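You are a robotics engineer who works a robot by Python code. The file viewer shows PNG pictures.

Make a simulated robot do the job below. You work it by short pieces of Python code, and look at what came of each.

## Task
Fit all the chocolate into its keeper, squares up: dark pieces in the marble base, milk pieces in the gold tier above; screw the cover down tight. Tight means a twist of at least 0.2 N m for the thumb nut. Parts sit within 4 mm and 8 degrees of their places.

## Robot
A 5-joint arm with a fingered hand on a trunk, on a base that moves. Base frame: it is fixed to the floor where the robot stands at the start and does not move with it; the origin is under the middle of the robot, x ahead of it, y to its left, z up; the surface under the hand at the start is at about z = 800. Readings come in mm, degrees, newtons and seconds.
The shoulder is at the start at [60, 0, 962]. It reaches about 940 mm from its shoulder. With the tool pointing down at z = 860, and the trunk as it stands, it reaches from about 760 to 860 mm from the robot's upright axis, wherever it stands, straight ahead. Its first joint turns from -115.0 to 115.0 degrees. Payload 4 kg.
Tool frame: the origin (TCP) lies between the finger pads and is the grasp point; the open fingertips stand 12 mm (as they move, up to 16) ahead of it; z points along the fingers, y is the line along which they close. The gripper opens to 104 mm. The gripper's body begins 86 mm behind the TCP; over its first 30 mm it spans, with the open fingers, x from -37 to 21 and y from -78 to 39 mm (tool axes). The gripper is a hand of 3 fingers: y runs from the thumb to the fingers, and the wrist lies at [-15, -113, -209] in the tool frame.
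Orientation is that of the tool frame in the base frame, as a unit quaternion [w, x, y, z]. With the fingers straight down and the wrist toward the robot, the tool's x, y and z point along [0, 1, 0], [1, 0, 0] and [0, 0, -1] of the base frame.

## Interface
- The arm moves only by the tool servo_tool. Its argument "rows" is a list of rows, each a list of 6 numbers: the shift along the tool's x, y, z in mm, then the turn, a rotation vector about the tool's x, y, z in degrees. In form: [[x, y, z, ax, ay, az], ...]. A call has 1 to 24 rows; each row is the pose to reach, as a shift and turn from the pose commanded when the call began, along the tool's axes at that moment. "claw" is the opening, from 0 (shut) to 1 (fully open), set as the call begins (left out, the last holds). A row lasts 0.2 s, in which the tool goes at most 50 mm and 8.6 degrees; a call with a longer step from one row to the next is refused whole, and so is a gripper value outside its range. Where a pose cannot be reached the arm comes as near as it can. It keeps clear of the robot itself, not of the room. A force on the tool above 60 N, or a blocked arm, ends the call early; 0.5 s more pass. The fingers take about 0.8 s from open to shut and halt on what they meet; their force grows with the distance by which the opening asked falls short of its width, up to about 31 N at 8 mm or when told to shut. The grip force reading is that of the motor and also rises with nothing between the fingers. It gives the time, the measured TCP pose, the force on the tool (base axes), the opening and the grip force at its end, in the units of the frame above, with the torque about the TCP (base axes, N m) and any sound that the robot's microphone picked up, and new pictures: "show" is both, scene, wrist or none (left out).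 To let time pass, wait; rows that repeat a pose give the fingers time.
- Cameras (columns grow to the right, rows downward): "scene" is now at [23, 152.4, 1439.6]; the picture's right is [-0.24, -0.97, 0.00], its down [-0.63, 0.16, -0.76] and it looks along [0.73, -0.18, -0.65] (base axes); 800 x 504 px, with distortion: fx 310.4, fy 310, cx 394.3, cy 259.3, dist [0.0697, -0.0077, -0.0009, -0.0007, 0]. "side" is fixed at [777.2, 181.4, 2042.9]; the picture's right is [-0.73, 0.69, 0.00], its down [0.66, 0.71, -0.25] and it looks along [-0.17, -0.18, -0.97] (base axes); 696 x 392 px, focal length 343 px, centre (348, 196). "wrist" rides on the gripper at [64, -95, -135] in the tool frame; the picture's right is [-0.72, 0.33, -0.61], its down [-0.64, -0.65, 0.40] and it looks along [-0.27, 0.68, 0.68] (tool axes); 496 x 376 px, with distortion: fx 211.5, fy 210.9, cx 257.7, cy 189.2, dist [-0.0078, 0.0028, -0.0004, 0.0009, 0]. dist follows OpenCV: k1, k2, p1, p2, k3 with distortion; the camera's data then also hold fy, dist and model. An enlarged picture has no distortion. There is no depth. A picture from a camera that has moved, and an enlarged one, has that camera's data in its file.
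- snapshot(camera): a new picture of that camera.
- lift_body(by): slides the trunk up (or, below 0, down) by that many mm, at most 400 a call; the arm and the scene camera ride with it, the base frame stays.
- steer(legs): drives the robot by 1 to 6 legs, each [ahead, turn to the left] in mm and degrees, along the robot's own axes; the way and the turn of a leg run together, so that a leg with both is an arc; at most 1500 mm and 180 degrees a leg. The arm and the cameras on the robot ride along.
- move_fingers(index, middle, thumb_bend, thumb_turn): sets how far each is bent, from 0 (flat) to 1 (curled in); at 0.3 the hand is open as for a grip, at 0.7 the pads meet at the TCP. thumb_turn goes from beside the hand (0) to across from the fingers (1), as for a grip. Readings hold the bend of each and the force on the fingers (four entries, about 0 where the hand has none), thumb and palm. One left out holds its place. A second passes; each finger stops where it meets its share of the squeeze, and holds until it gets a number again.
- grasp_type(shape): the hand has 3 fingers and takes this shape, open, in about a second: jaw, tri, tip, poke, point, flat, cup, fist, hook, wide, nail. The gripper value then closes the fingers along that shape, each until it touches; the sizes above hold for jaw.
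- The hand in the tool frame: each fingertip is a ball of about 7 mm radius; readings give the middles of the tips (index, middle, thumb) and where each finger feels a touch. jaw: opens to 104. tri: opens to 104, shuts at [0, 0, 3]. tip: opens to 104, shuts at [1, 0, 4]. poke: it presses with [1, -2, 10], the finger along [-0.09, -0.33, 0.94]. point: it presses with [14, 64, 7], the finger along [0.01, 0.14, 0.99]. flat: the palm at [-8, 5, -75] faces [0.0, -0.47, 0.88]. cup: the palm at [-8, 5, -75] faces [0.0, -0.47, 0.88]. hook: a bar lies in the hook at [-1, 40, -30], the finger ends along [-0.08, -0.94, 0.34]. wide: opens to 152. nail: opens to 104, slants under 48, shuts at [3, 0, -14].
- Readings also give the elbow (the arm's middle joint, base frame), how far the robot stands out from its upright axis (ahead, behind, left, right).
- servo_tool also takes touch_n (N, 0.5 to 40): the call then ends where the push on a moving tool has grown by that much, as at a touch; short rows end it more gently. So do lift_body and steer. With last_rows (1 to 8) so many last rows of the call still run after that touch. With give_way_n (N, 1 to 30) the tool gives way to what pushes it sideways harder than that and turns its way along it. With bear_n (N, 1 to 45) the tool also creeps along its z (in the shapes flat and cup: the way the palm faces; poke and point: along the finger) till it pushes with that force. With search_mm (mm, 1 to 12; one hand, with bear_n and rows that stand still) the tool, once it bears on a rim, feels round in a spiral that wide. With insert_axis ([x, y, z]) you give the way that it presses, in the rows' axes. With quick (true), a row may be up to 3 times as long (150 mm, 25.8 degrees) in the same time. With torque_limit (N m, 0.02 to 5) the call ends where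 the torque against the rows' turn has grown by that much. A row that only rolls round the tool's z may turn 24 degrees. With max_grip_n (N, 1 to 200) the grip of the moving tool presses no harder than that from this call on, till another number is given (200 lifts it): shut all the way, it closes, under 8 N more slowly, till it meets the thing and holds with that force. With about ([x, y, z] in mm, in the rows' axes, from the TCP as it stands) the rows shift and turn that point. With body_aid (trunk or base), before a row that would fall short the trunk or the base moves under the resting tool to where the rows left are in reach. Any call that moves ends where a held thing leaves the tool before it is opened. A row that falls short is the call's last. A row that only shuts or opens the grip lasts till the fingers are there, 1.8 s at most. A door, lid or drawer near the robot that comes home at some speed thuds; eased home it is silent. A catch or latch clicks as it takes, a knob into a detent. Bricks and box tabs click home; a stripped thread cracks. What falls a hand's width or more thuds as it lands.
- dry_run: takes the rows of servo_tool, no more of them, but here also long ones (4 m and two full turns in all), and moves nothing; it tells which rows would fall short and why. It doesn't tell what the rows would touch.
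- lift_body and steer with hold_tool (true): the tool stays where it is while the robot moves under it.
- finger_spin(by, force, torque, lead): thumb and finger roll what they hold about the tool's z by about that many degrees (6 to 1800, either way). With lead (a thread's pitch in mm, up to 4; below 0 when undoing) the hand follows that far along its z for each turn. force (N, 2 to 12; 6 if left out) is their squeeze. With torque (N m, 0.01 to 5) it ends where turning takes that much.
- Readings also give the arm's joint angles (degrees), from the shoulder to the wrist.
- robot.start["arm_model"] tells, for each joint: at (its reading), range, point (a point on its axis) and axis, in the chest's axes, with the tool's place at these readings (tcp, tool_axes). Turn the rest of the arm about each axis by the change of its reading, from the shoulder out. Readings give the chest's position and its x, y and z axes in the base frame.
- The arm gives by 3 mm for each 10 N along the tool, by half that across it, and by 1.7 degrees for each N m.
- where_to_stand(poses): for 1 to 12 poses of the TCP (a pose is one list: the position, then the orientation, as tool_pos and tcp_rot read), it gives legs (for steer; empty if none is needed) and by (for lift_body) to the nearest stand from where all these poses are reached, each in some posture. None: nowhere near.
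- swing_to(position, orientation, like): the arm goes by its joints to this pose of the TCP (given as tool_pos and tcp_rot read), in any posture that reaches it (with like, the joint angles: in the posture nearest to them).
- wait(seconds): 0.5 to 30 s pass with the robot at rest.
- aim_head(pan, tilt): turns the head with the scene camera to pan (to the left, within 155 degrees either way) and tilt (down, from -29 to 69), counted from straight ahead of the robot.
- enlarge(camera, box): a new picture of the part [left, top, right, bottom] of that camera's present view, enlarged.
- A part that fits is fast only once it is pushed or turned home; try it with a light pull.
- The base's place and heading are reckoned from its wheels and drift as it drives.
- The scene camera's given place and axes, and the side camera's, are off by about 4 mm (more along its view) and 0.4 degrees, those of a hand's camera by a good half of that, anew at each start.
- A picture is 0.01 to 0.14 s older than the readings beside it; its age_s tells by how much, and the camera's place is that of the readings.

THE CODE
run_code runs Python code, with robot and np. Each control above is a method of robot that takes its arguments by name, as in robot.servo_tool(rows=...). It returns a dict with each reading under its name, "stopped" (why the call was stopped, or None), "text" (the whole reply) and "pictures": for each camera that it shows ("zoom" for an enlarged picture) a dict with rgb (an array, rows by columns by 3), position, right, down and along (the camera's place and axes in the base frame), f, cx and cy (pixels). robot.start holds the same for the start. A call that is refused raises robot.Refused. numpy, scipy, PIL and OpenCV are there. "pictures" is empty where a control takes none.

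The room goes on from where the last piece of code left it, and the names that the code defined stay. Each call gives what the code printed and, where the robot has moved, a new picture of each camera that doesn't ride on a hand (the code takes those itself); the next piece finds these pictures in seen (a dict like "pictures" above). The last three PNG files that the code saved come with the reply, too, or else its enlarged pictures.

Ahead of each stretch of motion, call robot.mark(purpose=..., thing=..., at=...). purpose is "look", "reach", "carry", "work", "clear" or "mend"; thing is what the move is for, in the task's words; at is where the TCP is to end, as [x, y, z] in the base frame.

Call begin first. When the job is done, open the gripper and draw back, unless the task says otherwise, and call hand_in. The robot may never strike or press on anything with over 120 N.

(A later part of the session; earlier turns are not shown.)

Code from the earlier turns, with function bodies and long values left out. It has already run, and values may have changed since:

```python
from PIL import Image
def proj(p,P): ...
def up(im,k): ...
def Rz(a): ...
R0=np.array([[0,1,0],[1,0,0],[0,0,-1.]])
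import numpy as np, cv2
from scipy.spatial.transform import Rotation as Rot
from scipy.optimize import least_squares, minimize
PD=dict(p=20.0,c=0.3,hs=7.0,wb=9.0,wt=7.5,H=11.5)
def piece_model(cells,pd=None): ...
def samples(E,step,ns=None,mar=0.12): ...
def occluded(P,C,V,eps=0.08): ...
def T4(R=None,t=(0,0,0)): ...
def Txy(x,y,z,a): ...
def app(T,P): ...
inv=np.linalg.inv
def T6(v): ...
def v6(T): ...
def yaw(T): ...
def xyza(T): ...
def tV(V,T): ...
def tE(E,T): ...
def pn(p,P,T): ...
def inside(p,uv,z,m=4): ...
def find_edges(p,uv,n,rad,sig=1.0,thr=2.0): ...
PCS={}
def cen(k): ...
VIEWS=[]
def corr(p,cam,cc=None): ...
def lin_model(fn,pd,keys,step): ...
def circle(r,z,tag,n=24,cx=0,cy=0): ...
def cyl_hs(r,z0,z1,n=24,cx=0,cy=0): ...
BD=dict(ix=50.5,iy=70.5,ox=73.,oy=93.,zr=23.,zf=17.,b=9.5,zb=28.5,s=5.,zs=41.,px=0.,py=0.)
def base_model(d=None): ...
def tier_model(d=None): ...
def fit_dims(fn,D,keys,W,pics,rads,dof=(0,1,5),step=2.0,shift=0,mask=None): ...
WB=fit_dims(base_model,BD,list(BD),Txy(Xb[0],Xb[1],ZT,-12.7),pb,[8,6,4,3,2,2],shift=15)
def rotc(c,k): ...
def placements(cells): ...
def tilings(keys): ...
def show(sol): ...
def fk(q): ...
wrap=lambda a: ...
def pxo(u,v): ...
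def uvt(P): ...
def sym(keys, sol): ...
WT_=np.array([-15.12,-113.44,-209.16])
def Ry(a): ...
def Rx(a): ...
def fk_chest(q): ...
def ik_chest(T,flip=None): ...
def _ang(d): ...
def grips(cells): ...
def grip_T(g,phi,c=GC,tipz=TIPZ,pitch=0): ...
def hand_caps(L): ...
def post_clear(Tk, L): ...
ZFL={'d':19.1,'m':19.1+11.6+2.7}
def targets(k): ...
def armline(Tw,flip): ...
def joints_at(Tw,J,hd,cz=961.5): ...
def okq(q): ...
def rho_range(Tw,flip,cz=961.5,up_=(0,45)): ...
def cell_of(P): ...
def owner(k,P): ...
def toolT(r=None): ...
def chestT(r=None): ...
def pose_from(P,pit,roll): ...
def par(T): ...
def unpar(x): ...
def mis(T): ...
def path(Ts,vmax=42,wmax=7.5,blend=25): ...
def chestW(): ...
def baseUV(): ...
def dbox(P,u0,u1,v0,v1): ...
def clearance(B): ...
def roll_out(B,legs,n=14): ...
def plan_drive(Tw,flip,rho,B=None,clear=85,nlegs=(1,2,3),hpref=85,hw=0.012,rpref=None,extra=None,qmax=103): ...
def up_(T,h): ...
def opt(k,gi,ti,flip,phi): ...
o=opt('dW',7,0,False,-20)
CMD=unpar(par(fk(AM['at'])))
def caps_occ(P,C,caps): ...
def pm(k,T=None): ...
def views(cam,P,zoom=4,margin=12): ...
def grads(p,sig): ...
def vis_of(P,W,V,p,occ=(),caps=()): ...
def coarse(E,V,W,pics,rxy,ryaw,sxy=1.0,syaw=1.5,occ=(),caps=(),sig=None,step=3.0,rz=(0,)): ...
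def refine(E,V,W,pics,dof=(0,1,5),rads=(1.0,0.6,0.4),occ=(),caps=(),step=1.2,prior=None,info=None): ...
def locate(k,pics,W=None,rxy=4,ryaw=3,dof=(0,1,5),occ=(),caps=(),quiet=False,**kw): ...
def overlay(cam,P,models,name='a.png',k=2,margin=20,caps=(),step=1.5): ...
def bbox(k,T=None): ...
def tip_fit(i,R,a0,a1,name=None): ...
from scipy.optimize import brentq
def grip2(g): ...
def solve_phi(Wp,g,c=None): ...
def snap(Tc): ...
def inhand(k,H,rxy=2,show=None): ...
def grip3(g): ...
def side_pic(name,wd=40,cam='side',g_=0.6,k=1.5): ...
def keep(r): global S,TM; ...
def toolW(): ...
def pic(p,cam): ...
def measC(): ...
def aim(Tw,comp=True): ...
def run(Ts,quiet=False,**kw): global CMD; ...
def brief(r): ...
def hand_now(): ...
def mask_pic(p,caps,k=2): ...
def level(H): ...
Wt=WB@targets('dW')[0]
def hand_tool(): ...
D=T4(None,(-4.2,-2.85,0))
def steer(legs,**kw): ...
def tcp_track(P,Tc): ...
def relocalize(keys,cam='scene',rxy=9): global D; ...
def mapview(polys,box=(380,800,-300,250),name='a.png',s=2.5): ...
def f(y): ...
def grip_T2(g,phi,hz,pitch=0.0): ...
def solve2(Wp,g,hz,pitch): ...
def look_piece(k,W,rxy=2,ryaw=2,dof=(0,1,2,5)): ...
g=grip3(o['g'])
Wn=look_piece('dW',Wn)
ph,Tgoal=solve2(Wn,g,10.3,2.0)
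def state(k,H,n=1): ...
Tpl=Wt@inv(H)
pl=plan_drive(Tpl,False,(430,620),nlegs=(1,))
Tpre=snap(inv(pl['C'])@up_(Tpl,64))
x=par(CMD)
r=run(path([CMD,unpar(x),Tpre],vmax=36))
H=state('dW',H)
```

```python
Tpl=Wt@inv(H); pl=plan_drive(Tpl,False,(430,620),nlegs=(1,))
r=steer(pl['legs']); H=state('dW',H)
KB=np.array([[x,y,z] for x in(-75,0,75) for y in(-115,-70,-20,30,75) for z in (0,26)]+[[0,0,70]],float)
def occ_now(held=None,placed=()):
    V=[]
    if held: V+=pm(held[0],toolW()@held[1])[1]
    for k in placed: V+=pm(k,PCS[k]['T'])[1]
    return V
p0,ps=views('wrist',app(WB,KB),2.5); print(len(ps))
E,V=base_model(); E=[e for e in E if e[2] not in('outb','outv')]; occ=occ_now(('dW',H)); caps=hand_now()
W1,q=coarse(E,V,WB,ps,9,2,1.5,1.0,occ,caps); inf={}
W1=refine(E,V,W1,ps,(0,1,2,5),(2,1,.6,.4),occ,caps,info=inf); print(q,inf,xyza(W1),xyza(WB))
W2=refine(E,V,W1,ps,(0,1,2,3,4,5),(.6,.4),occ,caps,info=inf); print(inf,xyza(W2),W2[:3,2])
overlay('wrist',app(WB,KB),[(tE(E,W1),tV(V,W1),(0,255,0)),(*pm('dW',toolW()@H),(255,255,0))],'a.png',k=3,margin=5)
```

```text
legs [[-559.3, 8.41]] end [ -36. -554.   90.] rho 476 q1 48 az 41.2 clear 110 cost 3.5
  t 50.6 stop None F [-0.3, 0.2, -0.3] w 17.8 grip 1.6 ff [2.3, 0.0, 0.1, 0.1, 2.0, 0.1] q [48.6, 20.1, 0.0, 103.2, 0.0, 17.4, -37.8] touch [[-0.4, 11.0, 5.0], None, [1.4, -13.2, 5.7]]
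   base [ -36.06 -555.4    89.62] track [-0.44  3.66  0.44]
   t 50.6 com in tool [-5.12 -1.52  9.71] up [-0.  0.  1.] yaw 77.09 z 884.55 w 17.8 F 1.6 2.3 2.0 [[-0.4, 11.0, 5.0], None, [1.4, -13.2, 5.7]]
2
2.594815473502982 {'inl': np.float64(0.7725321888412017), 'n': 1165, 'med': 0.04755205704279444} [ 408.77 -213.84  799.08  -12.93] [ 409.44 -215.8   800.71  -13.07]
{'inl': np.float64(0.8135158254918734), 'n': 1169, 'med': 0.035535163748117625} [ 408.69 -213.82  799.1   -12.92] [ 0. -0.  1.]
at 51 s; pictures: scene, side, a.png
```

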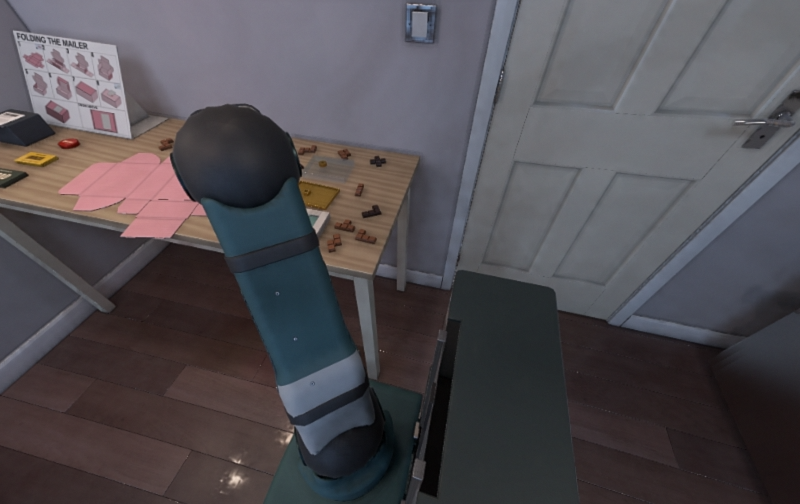

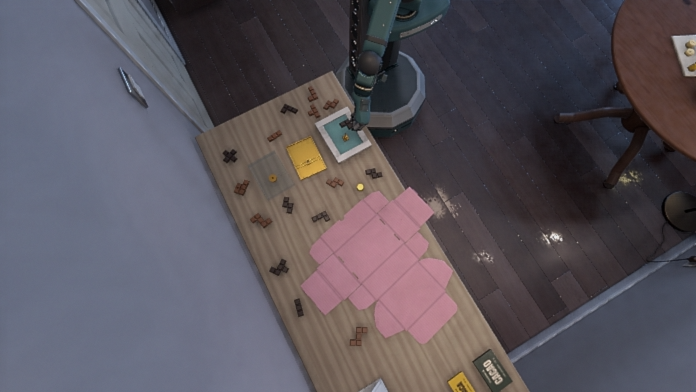

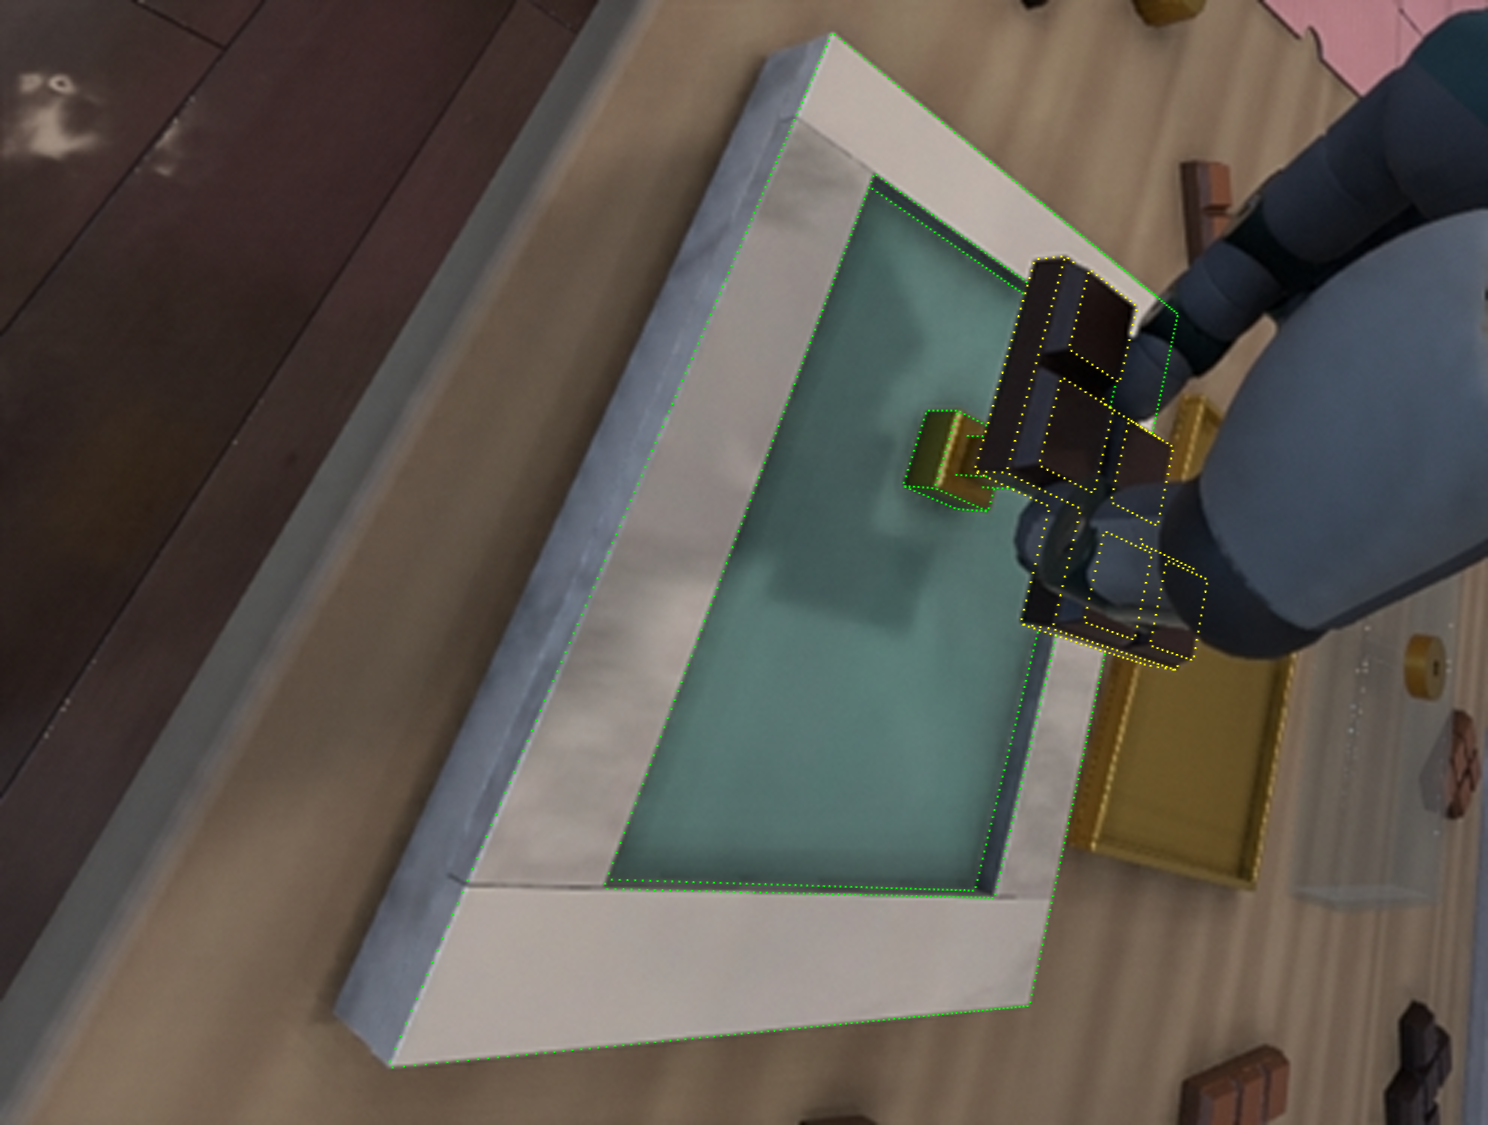

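```python
WB=Txy(WB[0,3],WB[1,3],799.1,yaw(WB)); ZFL['d']=BD['zf']
BE=[e for e in base_model()[0] if e[2] not in('outb','outv')]; BV=base_model()[1]
def com(k,z=0): return np.r_[np.mean(PCS[k]['cells'],0)*20,z]
def look_base(held=None,placed=(),rxy=1.5,extraV=(),zoom=2.5,quiet=False):
    """fits the marble base in the hand camera and takes the misfit into the drift D"""
    global D
    p0,ps=views('wrist',app(WB,KB),zoom); occ=occ_now(held,placed)+list(extraV); caps=hand_now(); W1=WB; inf={}; q=0
    if rxy>2: W1,q=coarse(BE,BV,WB,ps,rxy,2,1.5,1.0,occ,caps)
    W1=refine(BE,BV,W1,ps,(0,1,2,5),(2,1,.6,.4),occ,caps,info=inf)
    if not quiet: print('   base seen off by',xyza(W1)-xyza(WB),'q %.2f inl %.2f n %d'%(q,inf['inl'],inf['n']))
    assert inf['inl']>0.45,inf
    D=WB@inv(W1)@D
def on_manifold(Tw,pivot):
    """lean about the arm's bearing, through pivot, till the pose is reachable"""
    C=chestW(); W=app(Tw,WT_); d=W[:2]-app(C,[60,0,0])[:2]; ax=np.r_[d/np.linalg.norm(d),0]
    F=lambda a:T4(None,pivot)@T4(Rot.from_rotvec(ax*a,degrees=True).as_matrix())@T4(None,-pivot)@Tw
    a=brentq(lambda a:mis(aim(F(a))),-20,20); return F(a),a
def place_cmd(k,Wt,H,h):
    Tw,a=on_manifold(up_(Wt,h)@inv(H),app(up_(Wt,h),com(k,3))); return snap(aim(Tw)),a
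def err(k,Wt,W):
    e=inv(WB)[:3,:3]@(app(W,com(k))-app(Wt,com(k))); r=v6(inv(T4(WB[:3,:3]))@T4(W[:3,:3]@Wt[:3,:3].T)@T4(WB[:3,:3]))[3:]
    return np.r_[e,r]
look_base(('dW',H),rxy=6); Wt=WB@targets('dW')[0]
T1,a=place_cmd('dW',Wt,H,14); print('lean',a,err('dW',Wt,toolW()@H))
r=run(path([CMD,place_cmd('dW',Wt,H,55)[0],T1],vmax=22,blend=8))
H=state('dW',H); look_base(('dW',H)); print('err',err('dW',Wt,toolW()@H))
overlay('wrist',bbox('dW',Wt),[(tE(BE,WB),tV(BV,WB),(0,255,0)),(*pm('dW',toolW()@H),(255,255,0))],'a.png',k=3,margin=35)
```

```text
base seen off by [-0.68  1.97 -0.02  0.14] q 2.49 inl 0.77 n 1171
lean -0.030164514209034425 [-3.21 -7.71 66.4  -0.17 -0.27  0.01]
  t 51.9 stop None F [0.3, -0.3, -0.9] w 18.0 grip 2.2 ff [2.0, 0.0, 0.1, 0.0, 2.0, 0.0] q [48.2, 25.7, 0.0, 104.4, 0.0, 10.6, -37.5] touch [[0.0, 11.4, 5.1], None, [1.4, -12.7, 5.2]]
   track err (world) [-2.54 -0.2  -1.5 ] [ 0.04 -0.16 -0.29]
   t 51.9 com in tool [-5.32 -1.39  9.99] up [-0.01  0.    1.  ] yaw 76.89 z 830.17 w 18.0 F 2.2 2.0 2.0 [[0.0, 11.4, 5.1], None, [1.4, -12.7, 5.2]]
   base seen off by [ 1.27 -0.58 -1.5  -0.03] q 0.00 inl 0.77 n 879
err [ 0.57 -0.4  13.5  -0.08 -0.43 -0.01]
at 52 s; pictures: scene, side, a.png
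```

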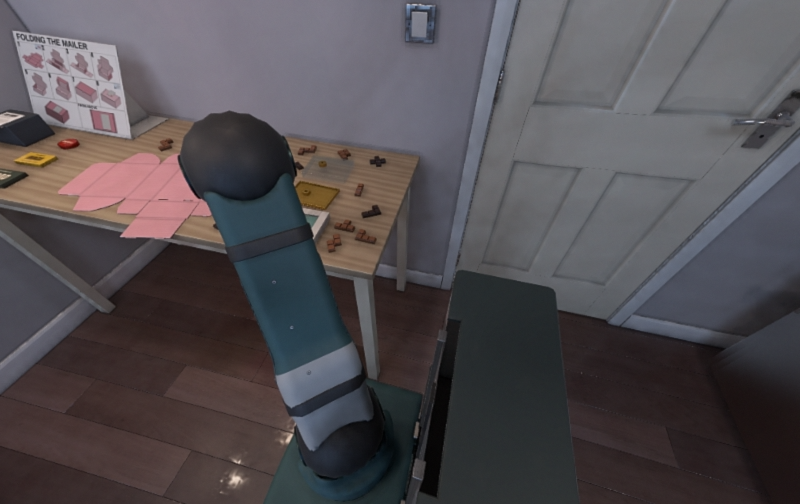

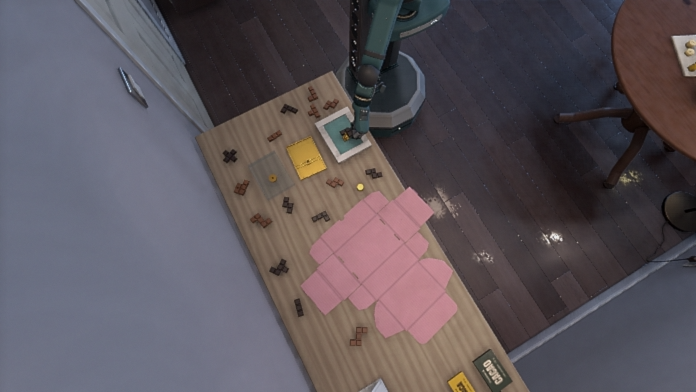

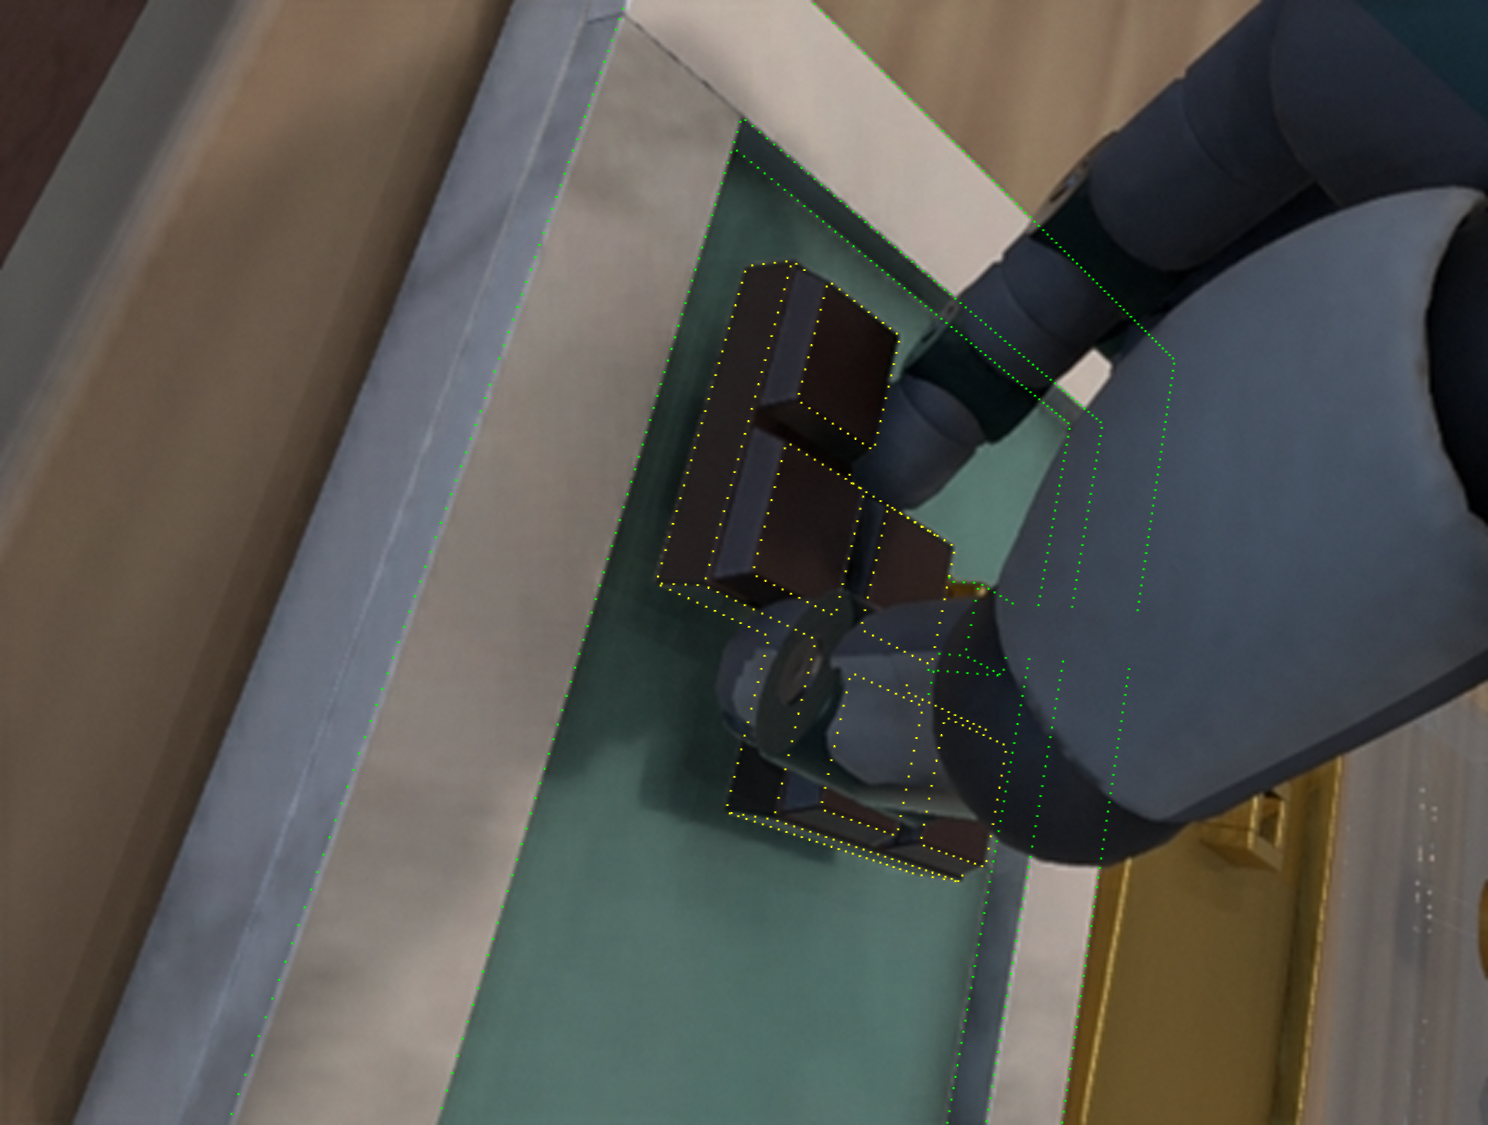

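```python
def Tmean(Ts,w=None):
    T0=Ts[0]; return T0@T6(np.average([v6(inv(T0)@T) for T in Ts],0,w))
Ts=[place_cmd('dW',Wt,H,h)[0] for h in (12.5,11,8,4.5,2,0.6,0.0)]
r=run(Ts)
H=state('dW',H); look_base(('dW',H)); print('err',err('dW',Wt,toolW()@H))
```

```text
t 53.5 stop None F [-0.5, -0.2, -0.2] w 18.0 grip 1.6 ff [3.0, 0.0, 0.1, 0.0, 2.1, 0.0] q [48.2, 27.1, 0.0, 104.5, 0.0, 9.6, -37.4] touch [[1.3, 12.6, 6.9], None, [0.9, -12.7, 5.9]]
   track err (world) [-2.63 -0.44 -0.44] [ 0.09  0.01 -0.29]
   t 53.5 com in tool [-5.38 -1.27 10.12] up [-0.01 -0.    1.  ] yaw 76.97 z 819.20 w 18.0 F 1.6 3.0 2.1 [[1.3, 12.6, 6.9], None, [0.9, -12.7, 5.9]]
   base seen off by [-0.32 -0.01  0.6   0.  ] q 0.00 inl 0.71 n 843
err [ 0.35 -0.16  0.42  0.26 -0.36  0.04]
at 53 s; pictures: scene, side, 414_zoom.png, 415_zoom.png, 416_zoom.png
```

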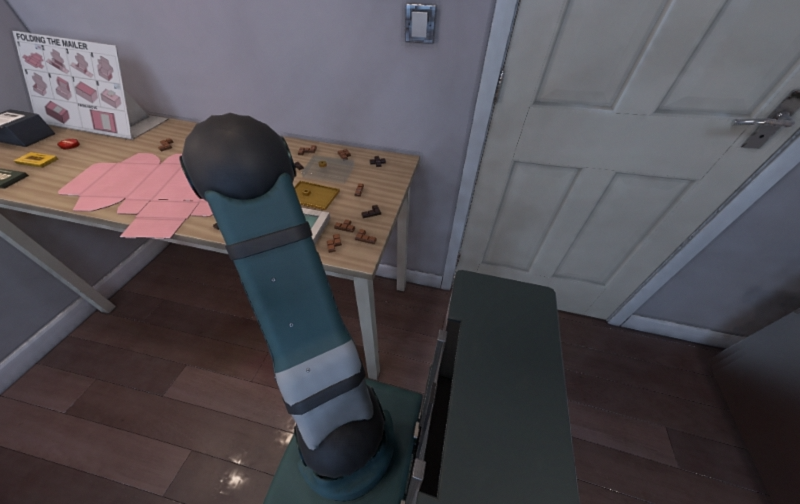

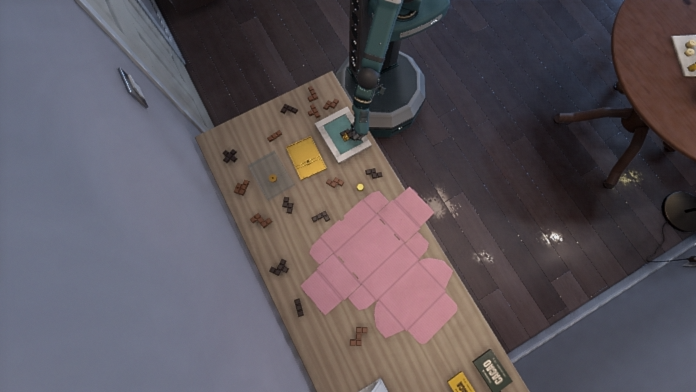

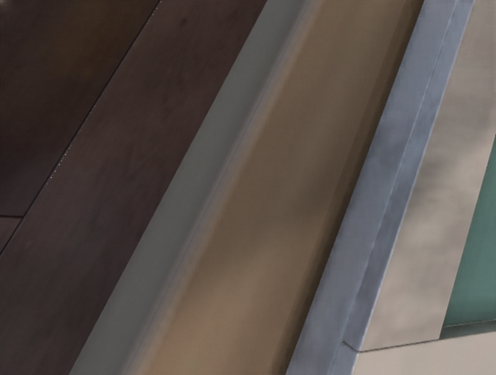

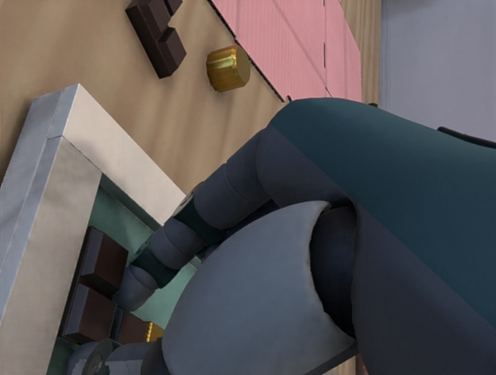

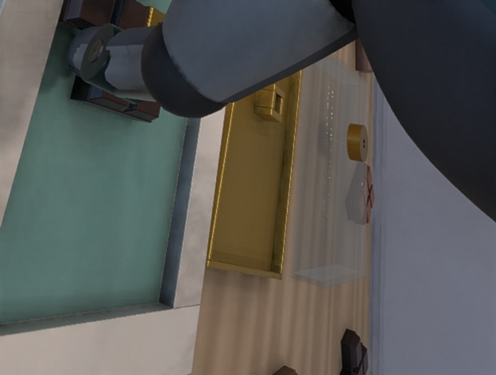

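```python
robot.mark(purpose='clear',thing='dark W piece',at=[float(a) for a in up_(toolW(),70)[:3,3]])
r=run([CMD,CMD,snap(up_(CMD,2))]+path([snap(up_(CMD,2)),snap(up_(CMD,70))],vmax=25),claw=27/103.5)
PLACED=['dW']; PCS['dW']['T']=Wt
look_base(None,PLACED)
def check_placed(keys,show='a.png',rxy=2):
    allb=np.vstack([bbox(k) for k in keys]); p0,ps=views('wrist',allb,4); caps=hand_now()
    for k in keys:
        occ=[v for kk in PLACED if kk!=k and kk[0]==k[0] for v in pm(kk,PCS[kk]['T'])[1]]+trayV(k)
        Wt=min((trayT(k)@T for T in targets(k)),key=lambda T:np.linalg.norm(v6(inv(T)@PCS[k]['T'])))
        W0=PCS[k]['T']; E,V=pm(k)
        try:
            W=W0
            if rxy: W,q=coarse(E,V,W0,ps,rxy,2,0.5,1.0,occ,caps)
            inf={}; W=refine(E,V,W,ps,(0,1,5),(.8,.5,.4),occ,caps,info=inf); inf6={}; W6=refine(E,V,W,ps,(0,1,2,3,4,5),(.8,.5,.4),occ,caps,info=inf6)
        except Exception as e: print('  ',k,'not seen'); continue
        print('  ',k,'err',err(k,Wt,W)[[0,1,5]],'inl %.2f n %d'%(inf['inl'],inf['n']),'| free',err(k,Wt,W6),'inl %.2f'%inf6['inl'])
        if inf['inl']>0.5 and inf['n']>60: PCS[k]['T']=W
    if show: overlay('wrist',app(WB,KB*[.75,.8,1]),[(*pm(k,PCS[k]['T']),(0,255,0)) for k in keys]+[([],trayV(keys[0]),0)][:0],show,k=3,margin=0,step=2)
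def trayV(k): return tV(BV,WB)
def trayT(k): return WB
check_placed(['dW'])
```

```text
t 56.1 stop None F [-0.2, -0.2, 0.1] w 26.6 grip 0.1 ff [0.0, 0.0, 0.0, 0.1, 0.1, 0.0] q [48.1, 21.0, 0.0, 101.0, 0.0, 19.1, -37.3] touch None
   track err (world) [-3.63  1.65  1.4 ] [ 0.03  0.04 -0.33]
   base seen off by [-0.56  1.42  1.69  0.03] q 0.00 inl 0.67 n 1707
   dW err [ 0.4  -0.38  0.24] inl 0.55 n 396 | free [-0.4  -0.6   0.99  0.26  0.33  0.49] inl 0.76
at 56 s; pictures: scene, side, a.png
```

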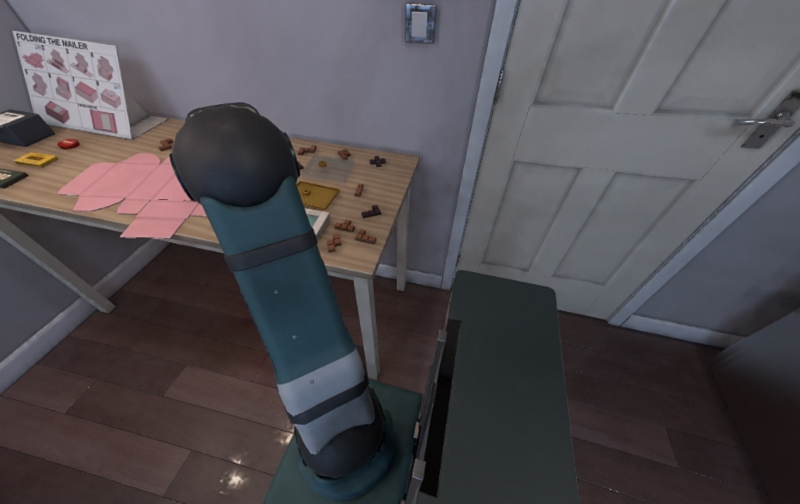

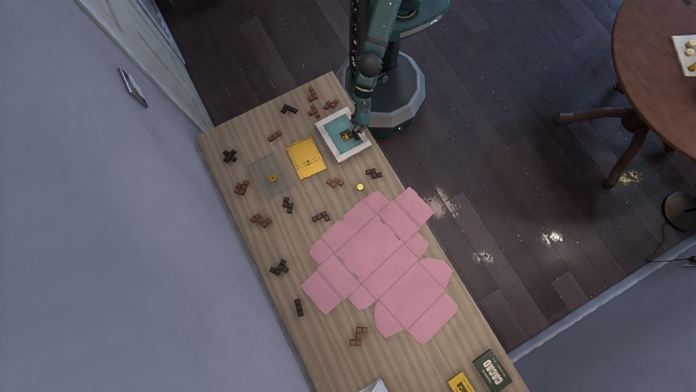

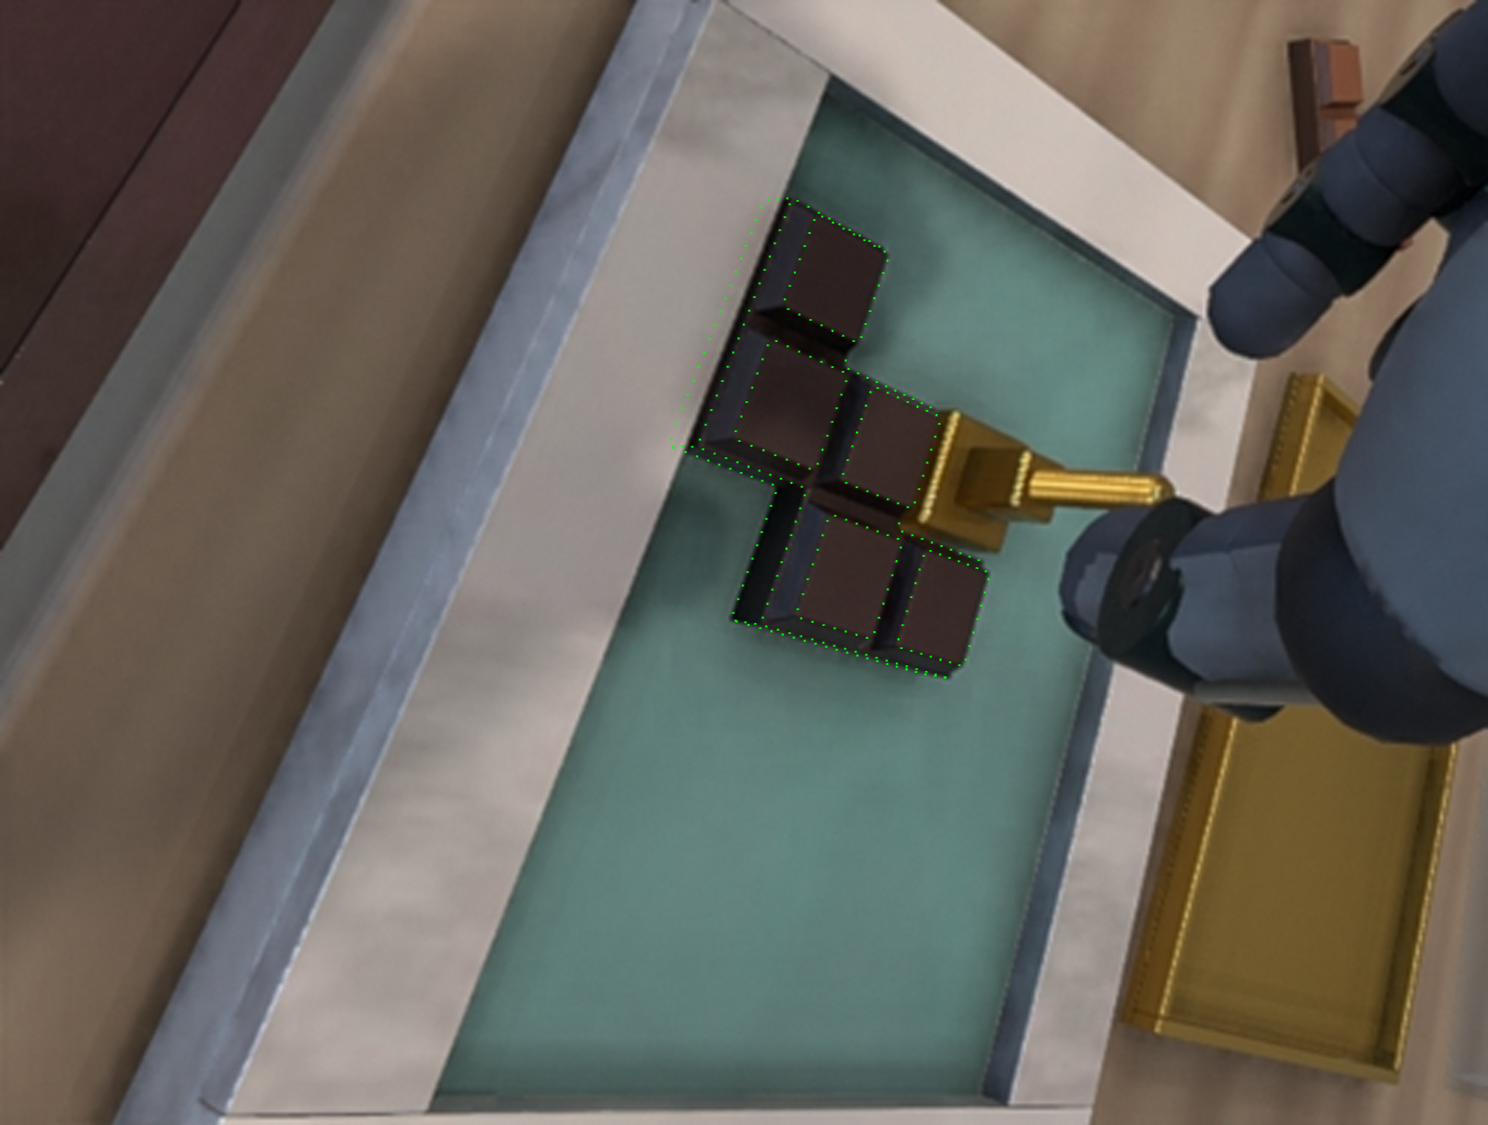

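```python
def joint_fit(groups,D_,fn,keys,Wtray,pieces,zkey,iters=(0.8,0.5,0.4,0.4),tags=('outb','outv'),update=True):
    """groups: list of (pics, caps); each group gets its own camera shift; returns piece poses in the tray frame"""
    PT={k:inv(Wtray)@PCS[k]['T'] for k in pieces}; PX=np.array([xyza(PT[k])[[0,1,3]] for k in pieces]); zf=ZFL[zkey] if not pieces else PT[pieces[0]][2,3]
    GC_=np.zeros((len(groups),6)); d=dict(D_)
    for rad in iters:
        f2=lambda dd:([e for e in fn(dd)[0] if e[2] not in tags],fn(dd)[1])
        P,T,G,V,B=lin_model(f2,d,keys,1.5); M=[]
        PW=[Txy(x[0],x[1],zf,x[2]) for x in PX]; Vall=list(V)+[v for k,W in zip(pieces,PW) for v in pm(k,W)[1]]
        for gi,(pics,caps) in enumerate(groups):
            Wg=Wtray@T6(GC_[gi]); C=app(inv(Wg),pics[0]['position'])
            for oi in range(-1,len(pieces)):
                if oi<0: P0,T0,Pl,Tl=P,T,P,T
                else: P0,T0,_,_=samples(pm(pieces[oi])[0],1.2); Pl=app(PW[oi],P0); Tl=T0@PW[oi][:3,:3].T
                v=~occluded(Pl,C,Vall)
                if caps: v&=~caps_occ(app(Wg,Pl),pics[0]['position'],caps)
                for p in pics:
                    uv,n,z=pn(p,app(Wg,Pl),Tl@Wg[:3,:3].T); ins=inside(p,uv,z,6)&v
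                    if ins.sum()<5: continue
                    ppm=p['f']/np.median(z[ins]); off,g_,ok=find_edges(p,uv[ins],n[ins],max(1.5,round(rad*ppm*2)/2),0.7,2.0); idx=np.where(ins)[0][ok]
                    M.append((gi,oi,p,P0[idx],B[:,idx] if oi<0 else None,(uv[ins]+off[:,None]*n[ins])[ok],n[ins][ok],np.sqrt(np.minimum(g_[ok],12)/12)/ppm))
        nk=len(keys); x0=np.r_[np.zeros(nk),zf,PX.ravel(),GC_.ravel()]
        def f(x):
            px_=x[nk+1:nk+1+PX.size].reshape(-1,3); gc=x[nk+1+PX.size:].reshape(-1,6); r=[]
            for gi,oi,p,P0,B_,q,n,w in M:
                Pl=P0+np.tensordot(x[:nk],B_,1) if oi<0 else app(Txy(px_[oi,0],px_[oi,1],x[nk],px_[oi,2]),P0)
                r.append(((proj(p,app(Wtray@T6(gc[gi]),Pl))[0]-q)*n).sum(1)*w)
            return np.concatenate(r+[x[:nk]*0.1,(gc*[.01,.01,.01,.3,.3,.1]).ravel(),[(x[nk]-zf)*0.02]])
        s=least_squares(f,x0,loss='cauchy',f_scale=max(0.08,rad/4),x_scale='jac',max_nfev=12); x=s.x
        for j,k in enumerate(keys): d[k]+=float(x[j])
        zf=x[nk]; PX=x[nk+1:nk+1+PX.size].reshape(-1,3); GC_=x[nk+1+PX.size:].reshape(-1,6)
    print({k:round(d[k],2) for k in keys},'piece z %.2f'%zf,'groups',GC_.round(2).tolist(),'med',np.median(np.abs(s.fun)).round(3))
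    out={k:Txy(x[0],x[1],zf,x[2]) for k,x in zip(pieces,PX)}
    for k in pieces:
        Tt_=min(targets(k),key=lambda T:np.linalg.norm(v6(inv(T)@out[k]))); print('   ',k,(app(out[k],com(k))-app(Tt_,com(k)))[:2],round(wrap(yaw(out[k])-yaw(Tt_)),2))
    return d,zf,out
p0,gw=views('wrist',app(WB,KB),3.5); p0,gs=views('side',app(WB,KB),6); caps=hand_now()
GW1=(gw,caps)
d,zf,out=joint_fit([(gw,caps),(gs,caps)],BD,base_model,['ix','iy','ox','oy','zf','b','zb','s','zs'],WB,['dW'],'d',iters=(1.5,0.8,0.5,0.4,0.4))
Image.fromarray(up(gs[0]['rgb'],2)).save('a.png')
```

```text
{'ix': 50.2, 'iy': 70.25, 'ox': 72.74, 'oy': 92.75, 'zf': 19.29, 'b': 9.32, 'zb': 29.88, 's': 4.67, 'zs': 43.95} piece z 19.15 groups [[-0.73, -0.12, 0.72, 0.02, 0.14, 0.01], [1.05, 1.89, 6.11, 0.04, 0.08, 0.01]] med 0.049
    dW [ 0.41 -0.48] 0.21
at 56 s; pictures: a.png
```

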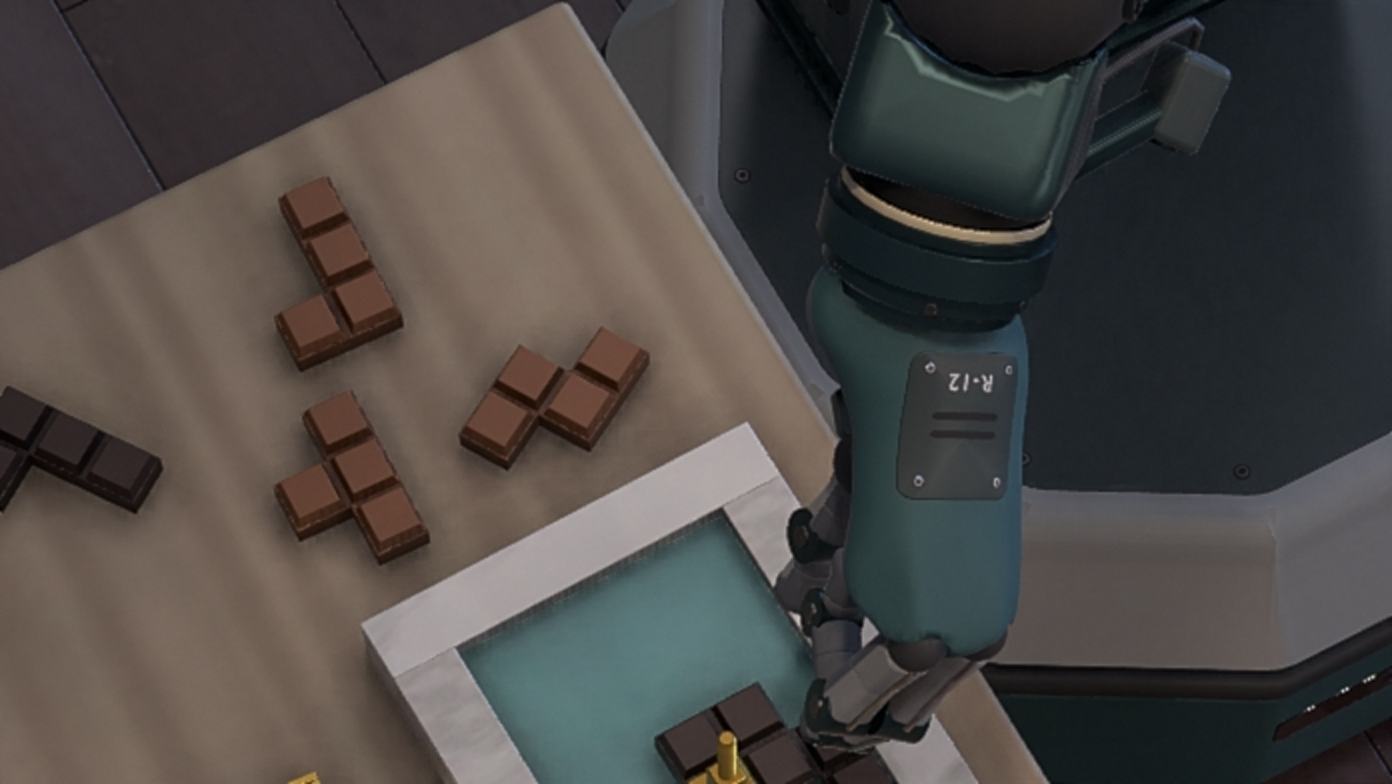

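```python
def fit_piece_dims(items,keys=('c','hs','wt','H')):
    d=dict(PD); Ws=[it[1] for it in items]
    for rad in (0.6,0.4,0.3,0.3):
        M=[]
        for i,(k,_,pics,occ,caps) in enumerate(items):
            fn=lambda dd:([e for e in piece_model(PCS[k]['cells'],dd)[0] if e[2]!='foot'],piece_model(PCS[k]['cells'],dd)[1])
            P,T,G,V,B=lin_model(fn,d,keys,0.8); v=vis_of(P,Ws[i],V,pics[0],occ,caps)
            for p in pics:
                uv,n,z=pn(p,app(Ws[i],P),T@Ws[i][:3,:3].T); ins=inside(p,uv,z,6)&v
                if ins.sum()<5: continue
                ppm=p['f']/np.median(z[ins]); off,g_,ok=find_edges(p,uv[ins],n[ins],max(1.5,round(rad*ppm*2)/2),0.7,2.0); idx=np.where(ins)[0][ok]
                M.append((i,p,P[idx],B[:,idx],(uv[ins]+off[:,None]*n[ins])[ok],n[ins][ok],np.sqrt(np.minimum(g_[ok],12)/12)/ppm,G[idx]))
        nk=len(keys)
        f=lambda x:np.concatenate([((proj(p,app(Ws[i]@T6(x[nk+6*i:nk+6*i+6]),P+np.tensordot(x[:nk],B,1)))[0]-q)*n).sum(1)*w for i,p,P,B,q,n,w,G in M])
        s=least_squares(f,np.zeros(nk+6*len(items)),loss='cauchy',f_scale=0.06,x_scale='jac')
        for j,k in enumerate(keys): d[k]+=float(s.x[j])
        Ws=[W@T6(s.x[nk+6*i:nk+6*i+6]) for i,W in enumerate(Ws)]
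    print({k:round(d[k],3) for k in keys},np.median(np.abs(s.fun)).round(3),[ (app(W,com(it[0]))-app(it[1],com(it[0]))).round(2) for W,it in zip(Ws,items)])
    return d
p0,g6=views('wrist',bbox('dW'),6)
IT=[('dW',PCS['dW']['T'],g6,trayV('dW'),caps)]
for cam,k,p in VIEWS:
    if cam=='wrist' and k in('dS1','mZ2','mI','dL2'): IT.append((k,PCS[k]['T'],[corr(p,'wrist',{'wrist':np.array([-0.19,-0.76,-1.09,-0.02,0.17,0.18])})],(),()))
d1=fit_piece_dims(IT[:1]); d2=fit_piece_dims(IT[1:]); d3=fit_piece_dims(IT)
```

```text
{'c': 0.53, 'hs': 5.827, 'wt': 7.452, 'H': 10.124} 0.05 [array([-1.21, -0.05,  3.07])]
{'c': 0.376, 'hs': 7.294, 'wt': 7.522, 'H': 11.655} 0.034 [array([ 0.04, -0.02, -0.15]), array([ 0.25,  0.06, -0.24]), array([-0.09, -0.11, -0.04]), array([-0.04, -1.02, -1.44])]
{'c': 0.388, 'hs': 7.305, 'wt': 7.518, 'H': 11.66} 0.037 [array([-0.16, -0.11,  0.3 ]), array([-0.05, -0.06,  0.01]), array([ 0.16,  0.06, -0.14]), array([-0.11, -0.05,  0.06]), array([-0.03, -0.96, -1.36])]
at 56 s; pictures: 441_zoom.png, 442_zoom.png
```

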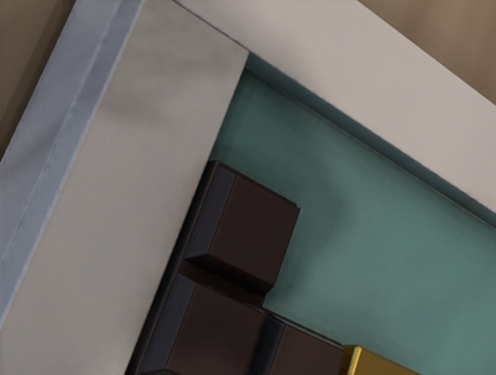

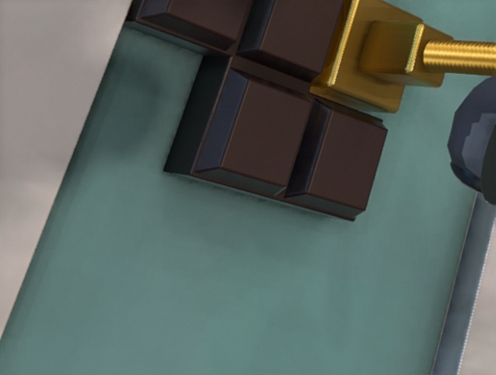

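```python
PD.update(c=0.39,hs=7.3,wt=7.52,H=11.66)
d,zf,out=joint_fit([(gw,caps),(gs,caps)],BD,base_model,['ix','iy','ox','oy','zf','b','zb','s','zs'],WB,['dW'],'d',iters=(1.5,0.8,0.5,0.4,0.4))
print(baseUV())
```

```text
{'ix': 50.33, 'iy': 70.41, 'ox': 72.93, 'oy': 92.96, 'zf': 19.27, 'b': 9.38, 'zb': 29.92, 's': 4.69, 'zs': 43.99} piece z 19.04 groups [[-0.33, -0.07, 0.28, 0.02, 0.15, 0.01], [0.38, 0.65, 3.04, 0.02, 0.06, 0.02]] med 0.047
    dW [ 0.37 -0.42] 0.28
[ -36.33 -556.82   89.44]
at 56 s; pictures: none, as the robot has not moved
```

```python
BD.update(d); ZFL['d']=19.05; PCS['dW']['T']=WB@out['dW']
BE=[e for e in base_model()[0] if e[2] not in('outb','outv')]; BV=base_model()[1]
HZ=12.3; PITCH=0.7; JOB={}
def getg(k,gi): return grip3(grips(PCS[k]['cells'])[gi])
def hand_track(P,Tc):
    pts=np.array([[0,0,10],[0,70,-30],[0,-60,0],[80,-95,-135],[-30,30,-30]],float); Q=app(Tc,pts)
    return np.array([app(Txy(b[0],b[1],chestT()[2,3],b[2]),Q) for b in P])
def preview(k,gi,ti,phi,flip,rp=(330,660),rt=(330,620),B=None,kwp={},kwt={}):
    g=getg(k,gi); Tg=grip_T2(g,phi,HZ,PITCH); Tp=PCS[k]['T']@Tg; Tt_=trayT(k)@targets(k)[ti]@Tg
    print(k,g['kind'],'L %.0f'%g['L'],'post clear %.0f'%post_clear(inv(WB)@Tt_,g['L']+6))
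    a=plan_drive(Tp,False,rp,B=B,**kwp)
    if a is None: print('no pick stand'); return
    b=plan_drive(Tt_,flip,rt,B=a['end'],**kwt)
    Tpre=snap(inv(a['C'])@up_(Tp,80)); ht=hand_track(a['P'],Tpre); print('   hand u max %.0f v max %.0f'%(ht[...,0].max(),ht[...,1].max()))
    JOB.update(k=k,g=g,ti=ti,phi=phi,flip=flip,pick=a,Tpre=Tpre,rt=rt,kwt=kwt); return a,b
def go_pick(lead=()):
    k=JOB['k']; g=JOB['g']; a=JOB['pick']; Tp=PCS[k]['T']@grip_T2(g,JOB['phi'],HZ,PITCH)
    robot.mark(purpose='reach',thing=NAMES[k],at=[float(x) for x in Tp[:3,3]])
    r=run(path([CMD]+list(lead)+[JOB['Tpre']]),claw=min(1,(g['L']-15.2+(13 if g['kind']=='corner' else 11))/103.5))
    assert not r['stopped']
    if a['legs']: r=steer(a['legs']); assert not r['stopped']
    find_piece()
def find_piece():
    global D
    k=JOB['k']; W0=PCS[k]['T']; W=look_piece(k,W0,rxy=9,ryaw=3); W=look_piece(k,W,rxy=0); c=com(k)
    D=T4(None,app(W0,c)-app(W,c))@D; W=T4(None,app(W0,c)-app(W,c))@W; PCS[k]['T']=W
    JOB['phi'],JOB['Tgoal']=solve2(W,JOB['g'],HZ,PITCH); print('   phi %.1f'%JOB['phi'],ik_chest(aim(JOB['Tgoal']))[0])
    overlay('wrist',bbox(k),[(*pm(k,W),(0,255,0))],'a.png',margin=40)
def grab():
    global H
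    k=JOB['k']; Tg=JOB['Tgoal']; W=PCS[k]['T']
    Ts=path([CMD,snap(aim(up_(Tg,30))),snap(aim(up_(Tg,5)))],vmax=28,blend=10)+[snap(aim(up_(Tg,h))) for h in (1.5,0)]
    r=run(Ts); assert not r['stopped']
    W=look_piece(k,W); print('   tcp in piece',(inv(W)@toolW())[:3,3],'want',(inv(PCS[k]['T'])@Tg)[:3,3])
    JOB['W']=W
def close_lift(h=10):
    global H
    k=JOB['k']; r=run([CMD],claw=0.0,max_grip_n=4); H=state(k,inv(toolW())@JOB['W'])
    Tpl=trayT(k)@targets(k)[JOB['ti']]@inv(H); robot.mark(purpose='carry',thing=NAMES[k],at=[float(a) for a in Tpl[:3,3]])
    r=run(path([CMD,snap(up_(CMD,h))],vmax=8),claw=0.0,max_grip_n=2,quiet=True); assert not r['stopped'],r['stopped']
    H=state(k,H)
NAMES={k:('dark ' if k[0]=='d' else 'milk ')+k[1]+' piece' for k in PCS}
for phi in (-12,-18,-24): preview('dS1',7,0,phi,False,kwp=dict(nlegs=(1,2)),kwt=dict(nlegs=(1,2)))
```

```text
dS1 corner L 37 post clear 10
legs [[323.7, -11.31]] end [  -1. -236.   78.] rho 660 q1 64 az 14.2 clear 97 cost 2.6
legs [[-528.8, 38.63]] end [  66. -750.  117.] rho 620 q1 64 az 53.0 clear 96 cost 4.9
   hand u max 819 v max 61
dS1 corner L 37 post clear 6
legs [[418.1, -3.59]] end [ -19. -139.   86.] rho 660 q1 79 az 7.2 clear 112 cost 2.9
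legs [[-558.1, 5.05]] end [ -35. -697.   91.] rho 616 q1 45 az 46.1 clear 112 cost 3.5
   hand u max 818 v max 71
dS1 corner L 37 post clear 4
legs [[507.0, -3.1]] end [-18. -50.  86.] rho 643 q1 85 az 1.1 clear 114 cost 3.2
legs [[-537.1, 3.36]] end [ -36. -587.   90.] rho 532 q1 50 az 40.0 clear 113 cost 3.4
   hand u max 816 v max 80
at 56 s; pictures: none, as the robot has not moved
```

```python
def hand_caps(L):
    y=L/2; i=np.array([0.5,y,3.8]); t=np.array([0,-y,2.7])
    return [(i,i+[0,8,-8],7.5),(i+[0,9,-10],(3,0.5*y+27,-38),9.5),((3,0.5*y+27,-38),(6,30,-75),12),
       (t,t+[0,-6,-13],9.3),(t+[0,-6,-14],(-1,-0.25*y-24,-42),10),((-1,-0.25*y-24,-42),(-1,-0.25*y-24,-43),12),((-1,-0.15*y-24,-58),(-2,-28,-80),18),
       ((-8.5,-4,-49),(-10,3,-33),9),((-10,3,-33),(-13,28,-24),10),((-13,28,-24),(-16,35,-70),10)]
preview('dS1',7,0,-14,False,rp=(330,665),rt=(330,650),kwp=dict(nlegs=(1,)),kwt=dict(nlegs=(1,2)))
go_pick()
```

```text
dS1 corner L 37 post clear 7
legs [[353.9, -6.91]] end [ -12. -204.   83.] rho 665 q1 71 az 11.8 clear 107 cost 2.6
legs [[-558.4, 18.05]] end [   4. -760.  101.] rho 650 q1 50 az 50.6 clear 105 cost 3.8
   hand u max 819 v max 64
  t 58.5 stop None F [-0.8, -0.2, -0.5] w 33.1 grip 0.2 ff [0.0, 0.1, 0.1, 0.1, 0.0, 0.1] q [70.7, 57.1, 0.0, 41.1, 0.0, 43.1, -23.0] touch None
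   track err (world) [ 0.28 -0.51  0.21] [-0.05 -0.2  -0.18]
  t 60.9 stop None F [0.1, 0.5, 0.2] w 33.1 grip 0.0 ff [0.0, 0.1, 0.0, 0.0, 0.1, 0.0] q [70.8, 57.1, 0.0, 41.2, 0.0, 43.0, -23.1] touch None
   base [ -12.29 -204.87   82.42] track [-0.6   1.5   0.57]
   dS1 moved [ 0.63 -3.63 -2.77] rot [ 0.   0.  -0.1] q 1.76 inl 0.78 n 409
   dS1 moved [-0.11 -0.02  0.19] rot [ 0.    0.   -0.02] q 0.00 inl 0.84 n 413
   phi -14.1 [ 70.83  62.36   0.    44.51   0.    34.59 -22.66]
at 61 s; pictures: scene, side, a.png
```

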